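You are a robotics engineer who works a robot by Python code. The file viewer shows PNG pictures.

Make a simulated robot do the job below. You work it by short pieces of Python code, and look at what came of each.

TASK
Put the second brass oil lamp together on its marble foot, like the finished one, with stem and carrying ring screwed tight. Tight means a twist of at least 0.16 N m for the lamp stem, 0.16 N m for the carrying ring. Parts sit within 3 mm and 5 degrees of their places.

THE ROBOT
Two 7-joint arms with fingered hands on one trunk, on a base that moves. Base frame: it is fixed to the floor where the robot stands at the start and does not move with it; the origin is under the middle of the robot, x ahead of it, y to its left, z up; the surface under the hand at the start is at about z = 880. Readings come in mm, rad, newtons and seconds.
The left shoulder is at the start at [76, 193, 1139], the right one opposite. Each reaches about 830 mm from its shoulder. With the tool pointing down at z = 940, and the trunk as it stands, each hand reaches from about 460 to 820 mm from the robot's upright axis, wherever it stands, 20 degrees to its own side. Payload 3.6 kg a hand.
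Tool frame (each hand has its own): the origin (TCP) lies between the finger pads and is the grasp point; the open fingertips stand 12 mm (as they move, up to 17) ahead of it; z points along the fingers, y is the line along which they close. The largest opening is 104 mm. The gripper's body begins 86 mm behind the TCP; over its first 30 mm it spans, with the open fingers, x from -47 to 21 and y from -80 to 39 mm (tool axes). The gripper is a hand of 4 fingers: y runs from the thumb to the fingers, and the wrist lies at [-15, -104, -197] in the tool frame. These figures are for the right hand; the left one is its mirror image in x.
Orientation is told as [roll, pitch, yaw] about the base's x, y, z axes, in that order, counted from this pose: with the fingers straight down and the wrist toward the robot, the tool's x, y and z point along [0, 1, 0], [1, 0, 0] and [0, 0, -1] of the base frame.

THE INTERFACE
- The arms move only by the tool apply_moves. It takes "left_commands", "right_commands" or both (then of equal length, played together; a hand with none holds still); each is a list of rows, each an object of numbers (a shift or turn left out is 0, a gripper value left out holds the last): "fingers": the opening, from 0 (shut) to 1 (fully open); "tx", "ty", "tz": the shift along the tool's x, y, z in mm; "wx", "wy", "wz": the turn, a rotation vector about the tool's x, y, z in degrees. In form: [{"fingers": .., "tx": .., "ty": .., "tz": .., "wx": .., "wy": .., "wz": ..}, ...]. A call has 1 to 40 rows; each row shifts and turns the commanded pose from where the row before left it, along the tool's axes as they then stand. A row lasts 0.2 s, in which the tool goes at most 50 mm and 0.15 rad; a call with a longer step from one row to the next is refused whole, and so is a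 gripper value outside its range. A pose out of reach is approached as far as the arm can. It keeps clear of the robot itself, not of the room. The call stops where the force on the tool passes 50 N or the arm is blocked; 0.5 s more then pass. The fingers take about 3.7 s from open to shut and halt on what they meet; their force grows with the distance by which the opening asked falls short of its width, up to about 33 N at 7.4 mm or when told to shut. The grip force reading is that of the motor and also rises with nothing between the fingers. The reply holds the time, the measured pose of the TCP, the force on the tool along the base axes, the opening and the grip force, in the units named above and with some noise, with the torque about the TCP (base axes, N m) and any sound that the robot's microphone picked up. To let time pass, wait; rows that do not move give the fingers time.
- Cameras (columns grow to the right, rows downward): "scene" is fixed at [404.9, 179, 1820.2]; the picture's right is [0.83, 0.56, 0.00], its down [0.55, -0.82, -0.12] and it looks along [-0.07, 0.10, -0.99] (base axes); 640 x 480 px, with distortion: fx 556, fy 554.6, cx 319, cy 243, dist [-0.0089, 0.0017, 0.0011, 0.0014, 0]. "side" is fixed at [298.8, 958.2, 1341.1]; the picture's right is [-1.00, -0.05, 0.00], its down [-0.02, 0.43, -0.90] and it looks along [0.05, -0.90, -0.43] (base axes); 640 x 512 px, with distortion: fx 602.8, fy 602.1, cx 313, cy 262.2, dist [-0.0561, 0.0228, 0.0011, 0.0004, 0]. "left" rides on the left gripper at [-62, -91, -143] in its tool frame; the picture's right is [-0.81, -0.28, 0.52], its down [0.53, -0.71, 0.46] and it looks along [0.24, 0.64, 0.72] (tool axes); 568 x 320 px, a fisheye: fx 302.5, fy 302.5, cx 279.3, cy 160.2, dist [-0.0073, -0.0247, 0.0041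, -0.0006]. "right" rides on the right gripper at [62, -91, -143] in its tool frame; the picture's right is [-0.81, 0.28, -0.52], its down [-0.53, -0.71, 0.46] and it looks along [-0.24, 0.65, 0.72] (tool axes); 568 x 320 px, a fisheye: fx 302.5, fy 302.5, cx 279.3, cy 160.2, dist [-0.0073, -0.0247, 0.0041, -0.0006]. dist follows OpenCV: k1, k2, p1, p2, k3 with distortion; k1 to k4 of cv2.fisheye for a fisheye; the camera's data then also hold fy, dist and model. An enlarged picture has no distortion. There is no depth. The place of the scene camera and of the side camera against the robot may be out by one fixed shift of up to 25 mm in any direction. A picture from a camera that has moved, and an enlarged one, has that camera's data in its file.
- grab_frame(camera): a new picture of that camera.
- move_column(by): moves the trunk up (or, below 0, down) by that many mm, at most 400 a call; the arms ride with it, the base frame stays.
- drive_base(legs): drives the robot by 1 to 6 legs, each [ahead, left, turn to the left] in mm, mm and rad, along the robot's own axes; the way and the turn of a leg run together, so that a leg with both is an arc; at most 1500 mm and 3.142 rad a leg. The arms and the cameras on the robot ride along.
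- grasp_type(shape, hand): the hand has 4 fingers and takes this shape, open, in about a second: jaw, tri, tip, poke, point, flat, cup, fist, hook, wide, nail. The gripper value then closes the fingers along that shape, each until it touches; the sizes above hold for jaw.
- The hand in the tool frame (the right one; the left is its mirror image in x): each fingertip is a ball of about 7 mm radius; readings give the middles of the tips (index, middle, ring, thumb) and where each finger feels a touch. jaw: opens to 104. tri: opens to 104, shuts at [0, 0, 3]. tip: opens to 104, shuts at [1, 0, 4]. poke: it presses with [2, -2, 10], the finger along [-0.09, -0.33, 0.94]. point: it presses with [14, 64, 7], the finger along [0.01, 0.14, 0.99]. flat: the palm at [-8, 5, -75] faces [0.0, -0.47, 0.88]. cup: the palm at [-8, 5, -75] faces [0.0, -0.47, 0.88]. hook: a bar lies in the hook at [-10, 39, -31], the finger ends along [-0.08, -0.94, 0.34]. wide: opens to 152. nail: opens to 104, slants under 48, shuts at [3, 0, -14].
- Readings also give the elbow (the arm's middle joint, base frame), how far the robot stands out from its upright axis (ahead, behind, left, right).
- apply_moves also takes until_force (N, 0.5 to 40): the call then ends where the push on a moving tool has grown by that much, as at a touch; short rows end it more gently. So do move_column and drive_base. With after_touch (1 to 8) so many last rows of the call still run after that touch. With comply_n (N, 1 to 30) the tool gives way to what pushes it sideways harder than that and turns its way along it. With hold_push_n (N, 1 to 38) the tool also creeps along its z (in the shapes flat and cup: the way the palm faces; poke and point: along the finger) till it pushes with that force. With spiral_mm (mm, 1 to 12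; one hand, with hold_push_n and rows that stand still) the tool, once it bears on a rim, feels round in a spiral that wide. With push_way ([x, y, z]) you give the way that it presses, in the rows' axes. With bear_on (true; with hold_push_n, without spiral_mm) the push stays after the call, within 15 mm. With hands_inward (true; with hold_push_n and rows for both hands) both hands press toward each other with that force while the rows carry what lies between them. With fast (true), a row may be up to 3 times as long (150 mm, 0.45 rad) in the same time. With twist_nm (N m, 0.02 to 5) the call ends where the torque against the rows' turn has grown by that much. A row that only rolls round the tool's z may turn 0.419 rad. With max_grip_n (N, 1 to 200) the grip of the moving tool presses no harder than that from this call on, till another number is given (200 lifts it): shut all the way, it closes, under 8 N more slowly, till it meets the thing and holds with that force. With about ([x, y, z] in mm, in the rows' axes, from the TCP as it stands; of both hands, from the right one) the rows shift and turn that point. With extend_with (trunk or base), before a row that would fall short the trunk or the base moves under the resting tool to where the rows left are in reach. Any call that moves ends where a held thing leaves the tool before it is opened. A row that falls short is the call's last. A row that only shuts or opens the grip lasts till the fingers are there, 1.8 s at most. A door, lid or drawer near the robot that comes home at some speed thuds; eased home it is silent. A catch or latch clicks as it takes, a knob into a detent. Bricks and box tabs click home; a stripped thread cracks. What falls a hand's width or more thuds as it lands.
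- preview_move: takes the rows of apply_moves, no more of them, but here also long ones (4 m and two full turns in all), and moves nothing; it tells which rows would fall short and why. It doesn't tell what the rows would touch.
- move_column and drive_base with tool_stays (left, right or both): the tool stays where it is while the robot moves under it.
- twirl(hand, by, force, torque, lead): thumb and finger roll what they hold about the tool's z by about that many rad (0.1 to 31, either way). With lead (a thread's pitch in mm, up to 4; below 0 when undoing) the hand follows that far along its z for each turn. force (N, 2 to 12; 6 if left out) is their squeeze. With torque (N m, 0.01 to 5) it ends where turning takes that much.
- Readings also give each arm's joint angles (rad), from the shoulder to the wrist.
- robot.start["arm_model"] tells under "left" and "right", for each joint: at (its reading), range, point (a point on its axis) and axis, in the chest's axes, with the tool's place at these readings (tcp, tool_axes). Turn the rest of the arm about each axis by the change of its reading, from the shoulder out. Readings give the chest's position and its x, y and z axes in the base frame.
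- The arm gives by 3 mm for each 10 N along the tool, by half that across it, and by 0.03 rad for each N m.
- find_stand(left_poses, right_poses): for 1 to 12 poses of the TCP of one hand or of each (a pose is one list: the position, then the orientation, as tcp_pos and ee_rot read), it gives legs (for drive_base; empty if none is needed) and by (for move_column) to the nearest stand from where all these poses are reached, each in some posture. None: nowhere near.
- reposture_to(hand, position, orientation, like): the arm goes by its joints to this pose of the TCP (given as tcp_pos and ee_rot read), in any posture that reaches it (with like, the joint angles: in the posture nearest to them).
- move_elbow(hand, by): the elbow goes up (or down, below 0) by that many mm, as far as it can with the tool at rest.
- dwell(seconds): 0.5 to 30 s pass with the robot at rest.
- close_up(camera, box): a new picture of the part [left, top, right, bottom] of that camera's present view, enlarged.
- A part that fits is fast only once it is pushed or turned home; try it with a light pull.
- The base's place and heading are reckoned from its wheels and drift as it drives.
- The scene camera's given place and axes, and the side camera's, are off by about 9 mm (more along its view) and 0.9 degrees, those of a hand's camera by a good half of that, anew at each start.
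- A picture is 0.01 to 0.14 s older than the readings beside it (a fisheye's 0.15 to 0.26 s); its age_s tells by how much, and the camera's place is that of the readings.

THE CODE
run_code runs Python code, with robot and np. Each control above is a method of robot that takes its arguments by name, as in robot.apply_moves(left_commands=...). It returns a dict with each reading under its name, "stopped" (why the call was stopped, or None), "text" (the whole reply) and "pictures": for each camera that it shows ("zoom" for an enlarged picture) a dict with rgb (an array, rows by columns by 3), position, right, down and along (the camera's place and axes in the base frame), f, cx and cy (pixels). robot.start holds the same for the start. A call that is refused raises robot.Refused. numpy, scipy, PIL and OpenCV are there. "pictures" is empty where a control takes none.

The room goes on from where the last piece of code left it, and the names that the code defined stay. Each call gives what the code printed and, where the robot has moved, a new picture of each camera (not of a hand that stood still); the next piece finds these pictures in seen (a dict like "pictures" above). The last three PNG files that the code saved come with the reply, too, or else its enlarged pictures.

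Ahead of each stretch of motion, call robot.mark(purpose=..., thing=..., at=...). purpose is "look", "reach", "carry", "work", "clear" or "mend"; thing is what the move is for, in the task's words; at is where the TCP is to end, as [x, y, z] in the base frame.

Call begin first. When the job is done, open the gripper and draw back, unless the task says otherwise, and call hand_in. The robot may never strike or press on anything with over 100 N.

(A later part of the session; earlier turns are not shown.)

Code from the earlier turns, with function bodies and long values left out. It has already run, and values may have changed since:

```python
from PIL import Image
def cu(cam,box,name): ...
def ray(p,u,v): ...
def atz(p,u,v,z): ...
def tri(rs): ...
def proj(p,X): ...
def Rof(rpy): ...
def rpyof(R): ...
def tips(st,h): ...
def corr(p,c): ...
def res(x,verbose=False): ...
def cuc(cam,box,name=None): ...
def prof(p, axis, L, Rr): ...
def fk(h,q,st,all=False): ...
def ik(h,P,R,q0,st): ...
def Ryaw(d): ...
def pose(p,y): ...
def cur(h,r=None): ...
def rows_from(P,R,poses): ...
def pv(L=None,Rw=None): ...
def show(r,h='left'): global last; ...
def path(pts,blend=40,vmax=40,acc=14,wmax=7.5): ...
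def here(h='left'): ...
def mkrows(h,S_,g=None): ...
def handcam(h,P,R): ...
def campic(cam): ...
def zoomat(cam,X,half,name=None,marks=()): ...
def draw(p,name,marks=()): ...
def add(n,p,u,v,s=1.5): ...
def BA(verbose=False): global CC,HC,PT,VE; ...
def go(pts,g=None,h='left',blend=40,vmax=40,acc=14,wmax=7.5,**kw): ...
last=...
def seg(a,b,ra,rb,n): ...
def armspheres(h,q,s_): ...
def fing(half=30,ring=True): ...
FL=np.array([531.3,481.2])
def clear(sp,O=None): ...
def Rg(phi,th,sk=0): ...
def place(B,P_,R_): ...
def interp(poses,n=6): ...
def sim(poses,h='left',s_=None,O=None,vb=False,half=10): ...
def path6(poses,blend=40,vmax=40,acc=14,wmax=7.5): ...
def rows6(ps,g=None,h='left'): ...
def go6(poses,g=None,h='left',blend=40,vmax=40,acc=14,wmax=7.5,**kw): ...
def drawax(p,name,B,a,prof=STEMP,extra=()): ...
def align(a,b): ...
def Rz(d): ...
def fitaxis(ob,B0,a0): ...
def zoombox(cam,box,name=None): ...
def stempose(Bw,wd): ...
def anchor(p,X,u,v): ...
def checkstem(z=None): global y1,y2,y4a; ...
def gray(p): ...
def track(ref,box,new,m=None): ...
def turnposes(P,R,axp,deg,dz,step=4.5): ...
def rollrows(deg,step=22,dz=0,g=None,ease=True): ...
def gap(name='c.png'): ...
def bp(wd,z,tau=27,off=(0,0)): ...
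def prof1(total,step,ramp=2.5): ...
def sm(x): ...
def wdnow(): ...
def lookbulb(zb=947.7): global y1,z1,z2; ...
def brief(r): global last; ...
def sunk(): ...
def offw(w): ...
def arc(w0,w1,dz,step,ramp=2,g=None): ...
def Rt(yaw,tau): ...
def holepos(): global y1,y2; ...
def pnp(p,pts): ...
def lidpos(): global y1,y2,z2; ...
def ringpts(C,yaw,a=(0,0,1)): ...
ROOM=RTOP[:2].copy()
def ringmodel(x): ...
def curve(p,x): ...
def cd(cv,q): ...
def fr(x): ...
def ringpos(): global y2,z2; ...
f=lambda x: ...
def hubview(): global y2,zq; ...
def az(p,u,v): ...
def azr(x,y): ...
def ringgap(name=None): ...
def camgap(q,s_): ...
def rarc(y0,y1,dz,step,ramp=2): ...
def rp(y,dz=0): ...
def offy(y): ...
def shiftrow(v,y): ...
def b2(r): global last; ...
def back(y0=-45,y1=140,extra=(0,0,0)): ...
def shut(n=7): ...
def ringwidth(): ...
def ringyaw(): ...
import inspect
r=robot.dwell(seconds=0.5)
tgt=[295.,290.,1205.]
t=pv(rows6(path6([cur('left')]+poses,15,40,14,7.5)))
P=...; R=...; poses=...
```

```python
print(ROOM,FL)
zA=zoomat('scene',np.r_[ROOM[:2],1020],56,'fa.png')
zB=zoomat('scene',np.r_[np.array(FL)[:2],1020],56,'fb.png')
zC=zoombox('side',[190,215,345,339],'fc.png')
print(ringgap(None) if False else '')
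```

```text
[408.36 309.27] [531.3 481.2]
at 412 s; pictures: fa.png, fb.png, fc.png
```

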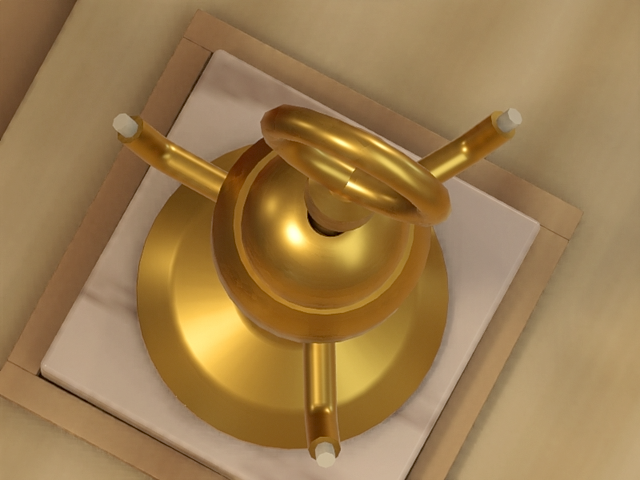

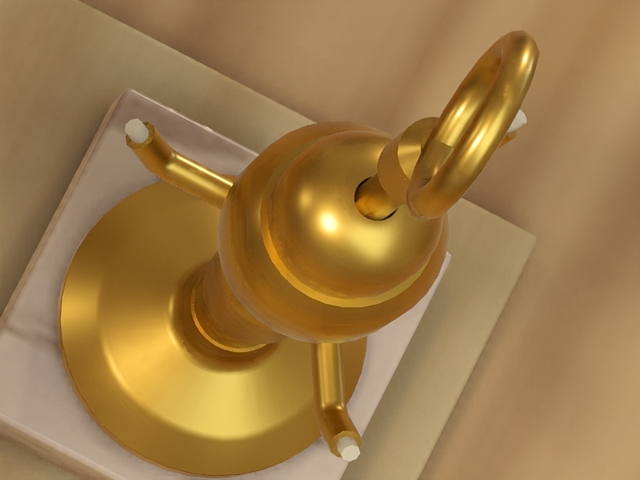

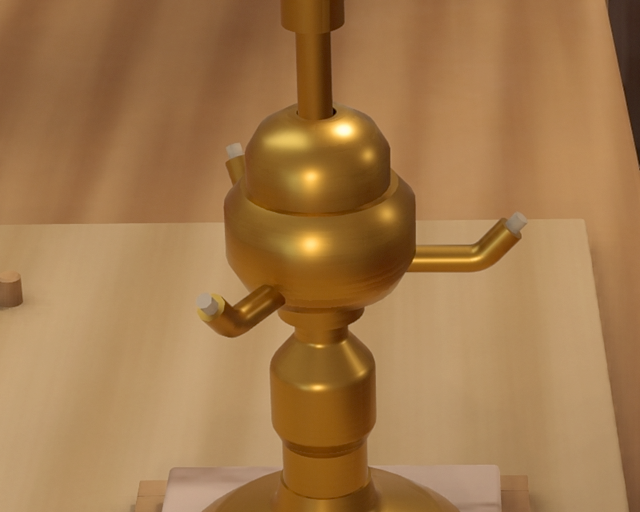

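```python
def heads(z,pts):
    X=np.array([atz(z,u,v,1030.7) for u,v in pts]); c=X.mean(0)
    return c.round(1),[round(float(np.degrees(np.arctan2(x[1]-c[1],x[0]-c[0]))),1) for x in X],[round(float(np.linalg.norm(x-c)),1) for x in X]
print(heads(zA,[(122,123),(513,117),(325,459)]))
print(heads(zB,[(133,127),(519,118),(349,453)]))
def edge(z,a,b,zz):
    d=atz(z,*b,zz)-atz(z,*a,zz); return round(float(np.degrees(np.arctan2(d[1],d[0]))),1)
print('foot edges',edge(zA,(217,49),(541,224),915),edge(zB,(130,89),(451,254),915))
zD=zoombox('side',[40,150,340,500],'fd.png')
Image.fromarray(robot.start['pictures']['scene']['rgb']).save('start_scene.png')
```

```text
(array([ 407.5,  309.3, 1030.7]), [-175.4, 64.7, -55.5], [58.3, 58.5, 58.5])
(array([ 531.8,  481. , 1030.7]), [-174.7, 65.2, -54.5], [58.8, 58.4, 58.5])
foot edges 4.9 5.7
at 414 s; pictures: fd.png, start_scene.png
```

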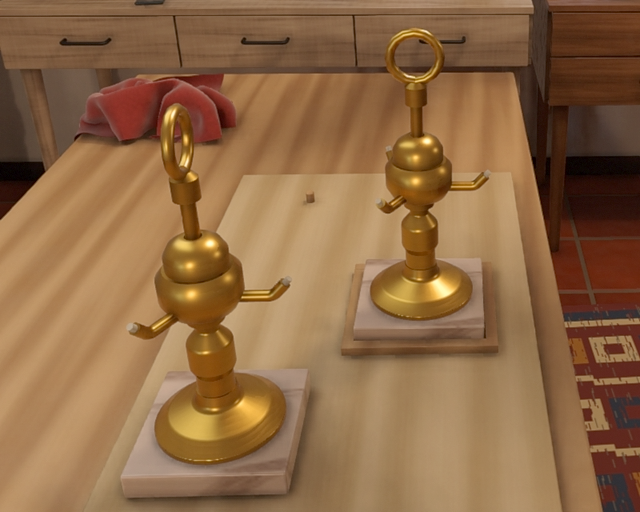

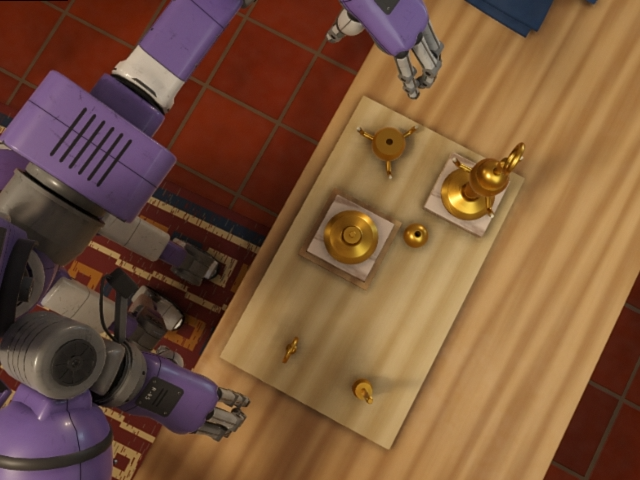

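Request:
hand_in()

```text
Handed in.
```

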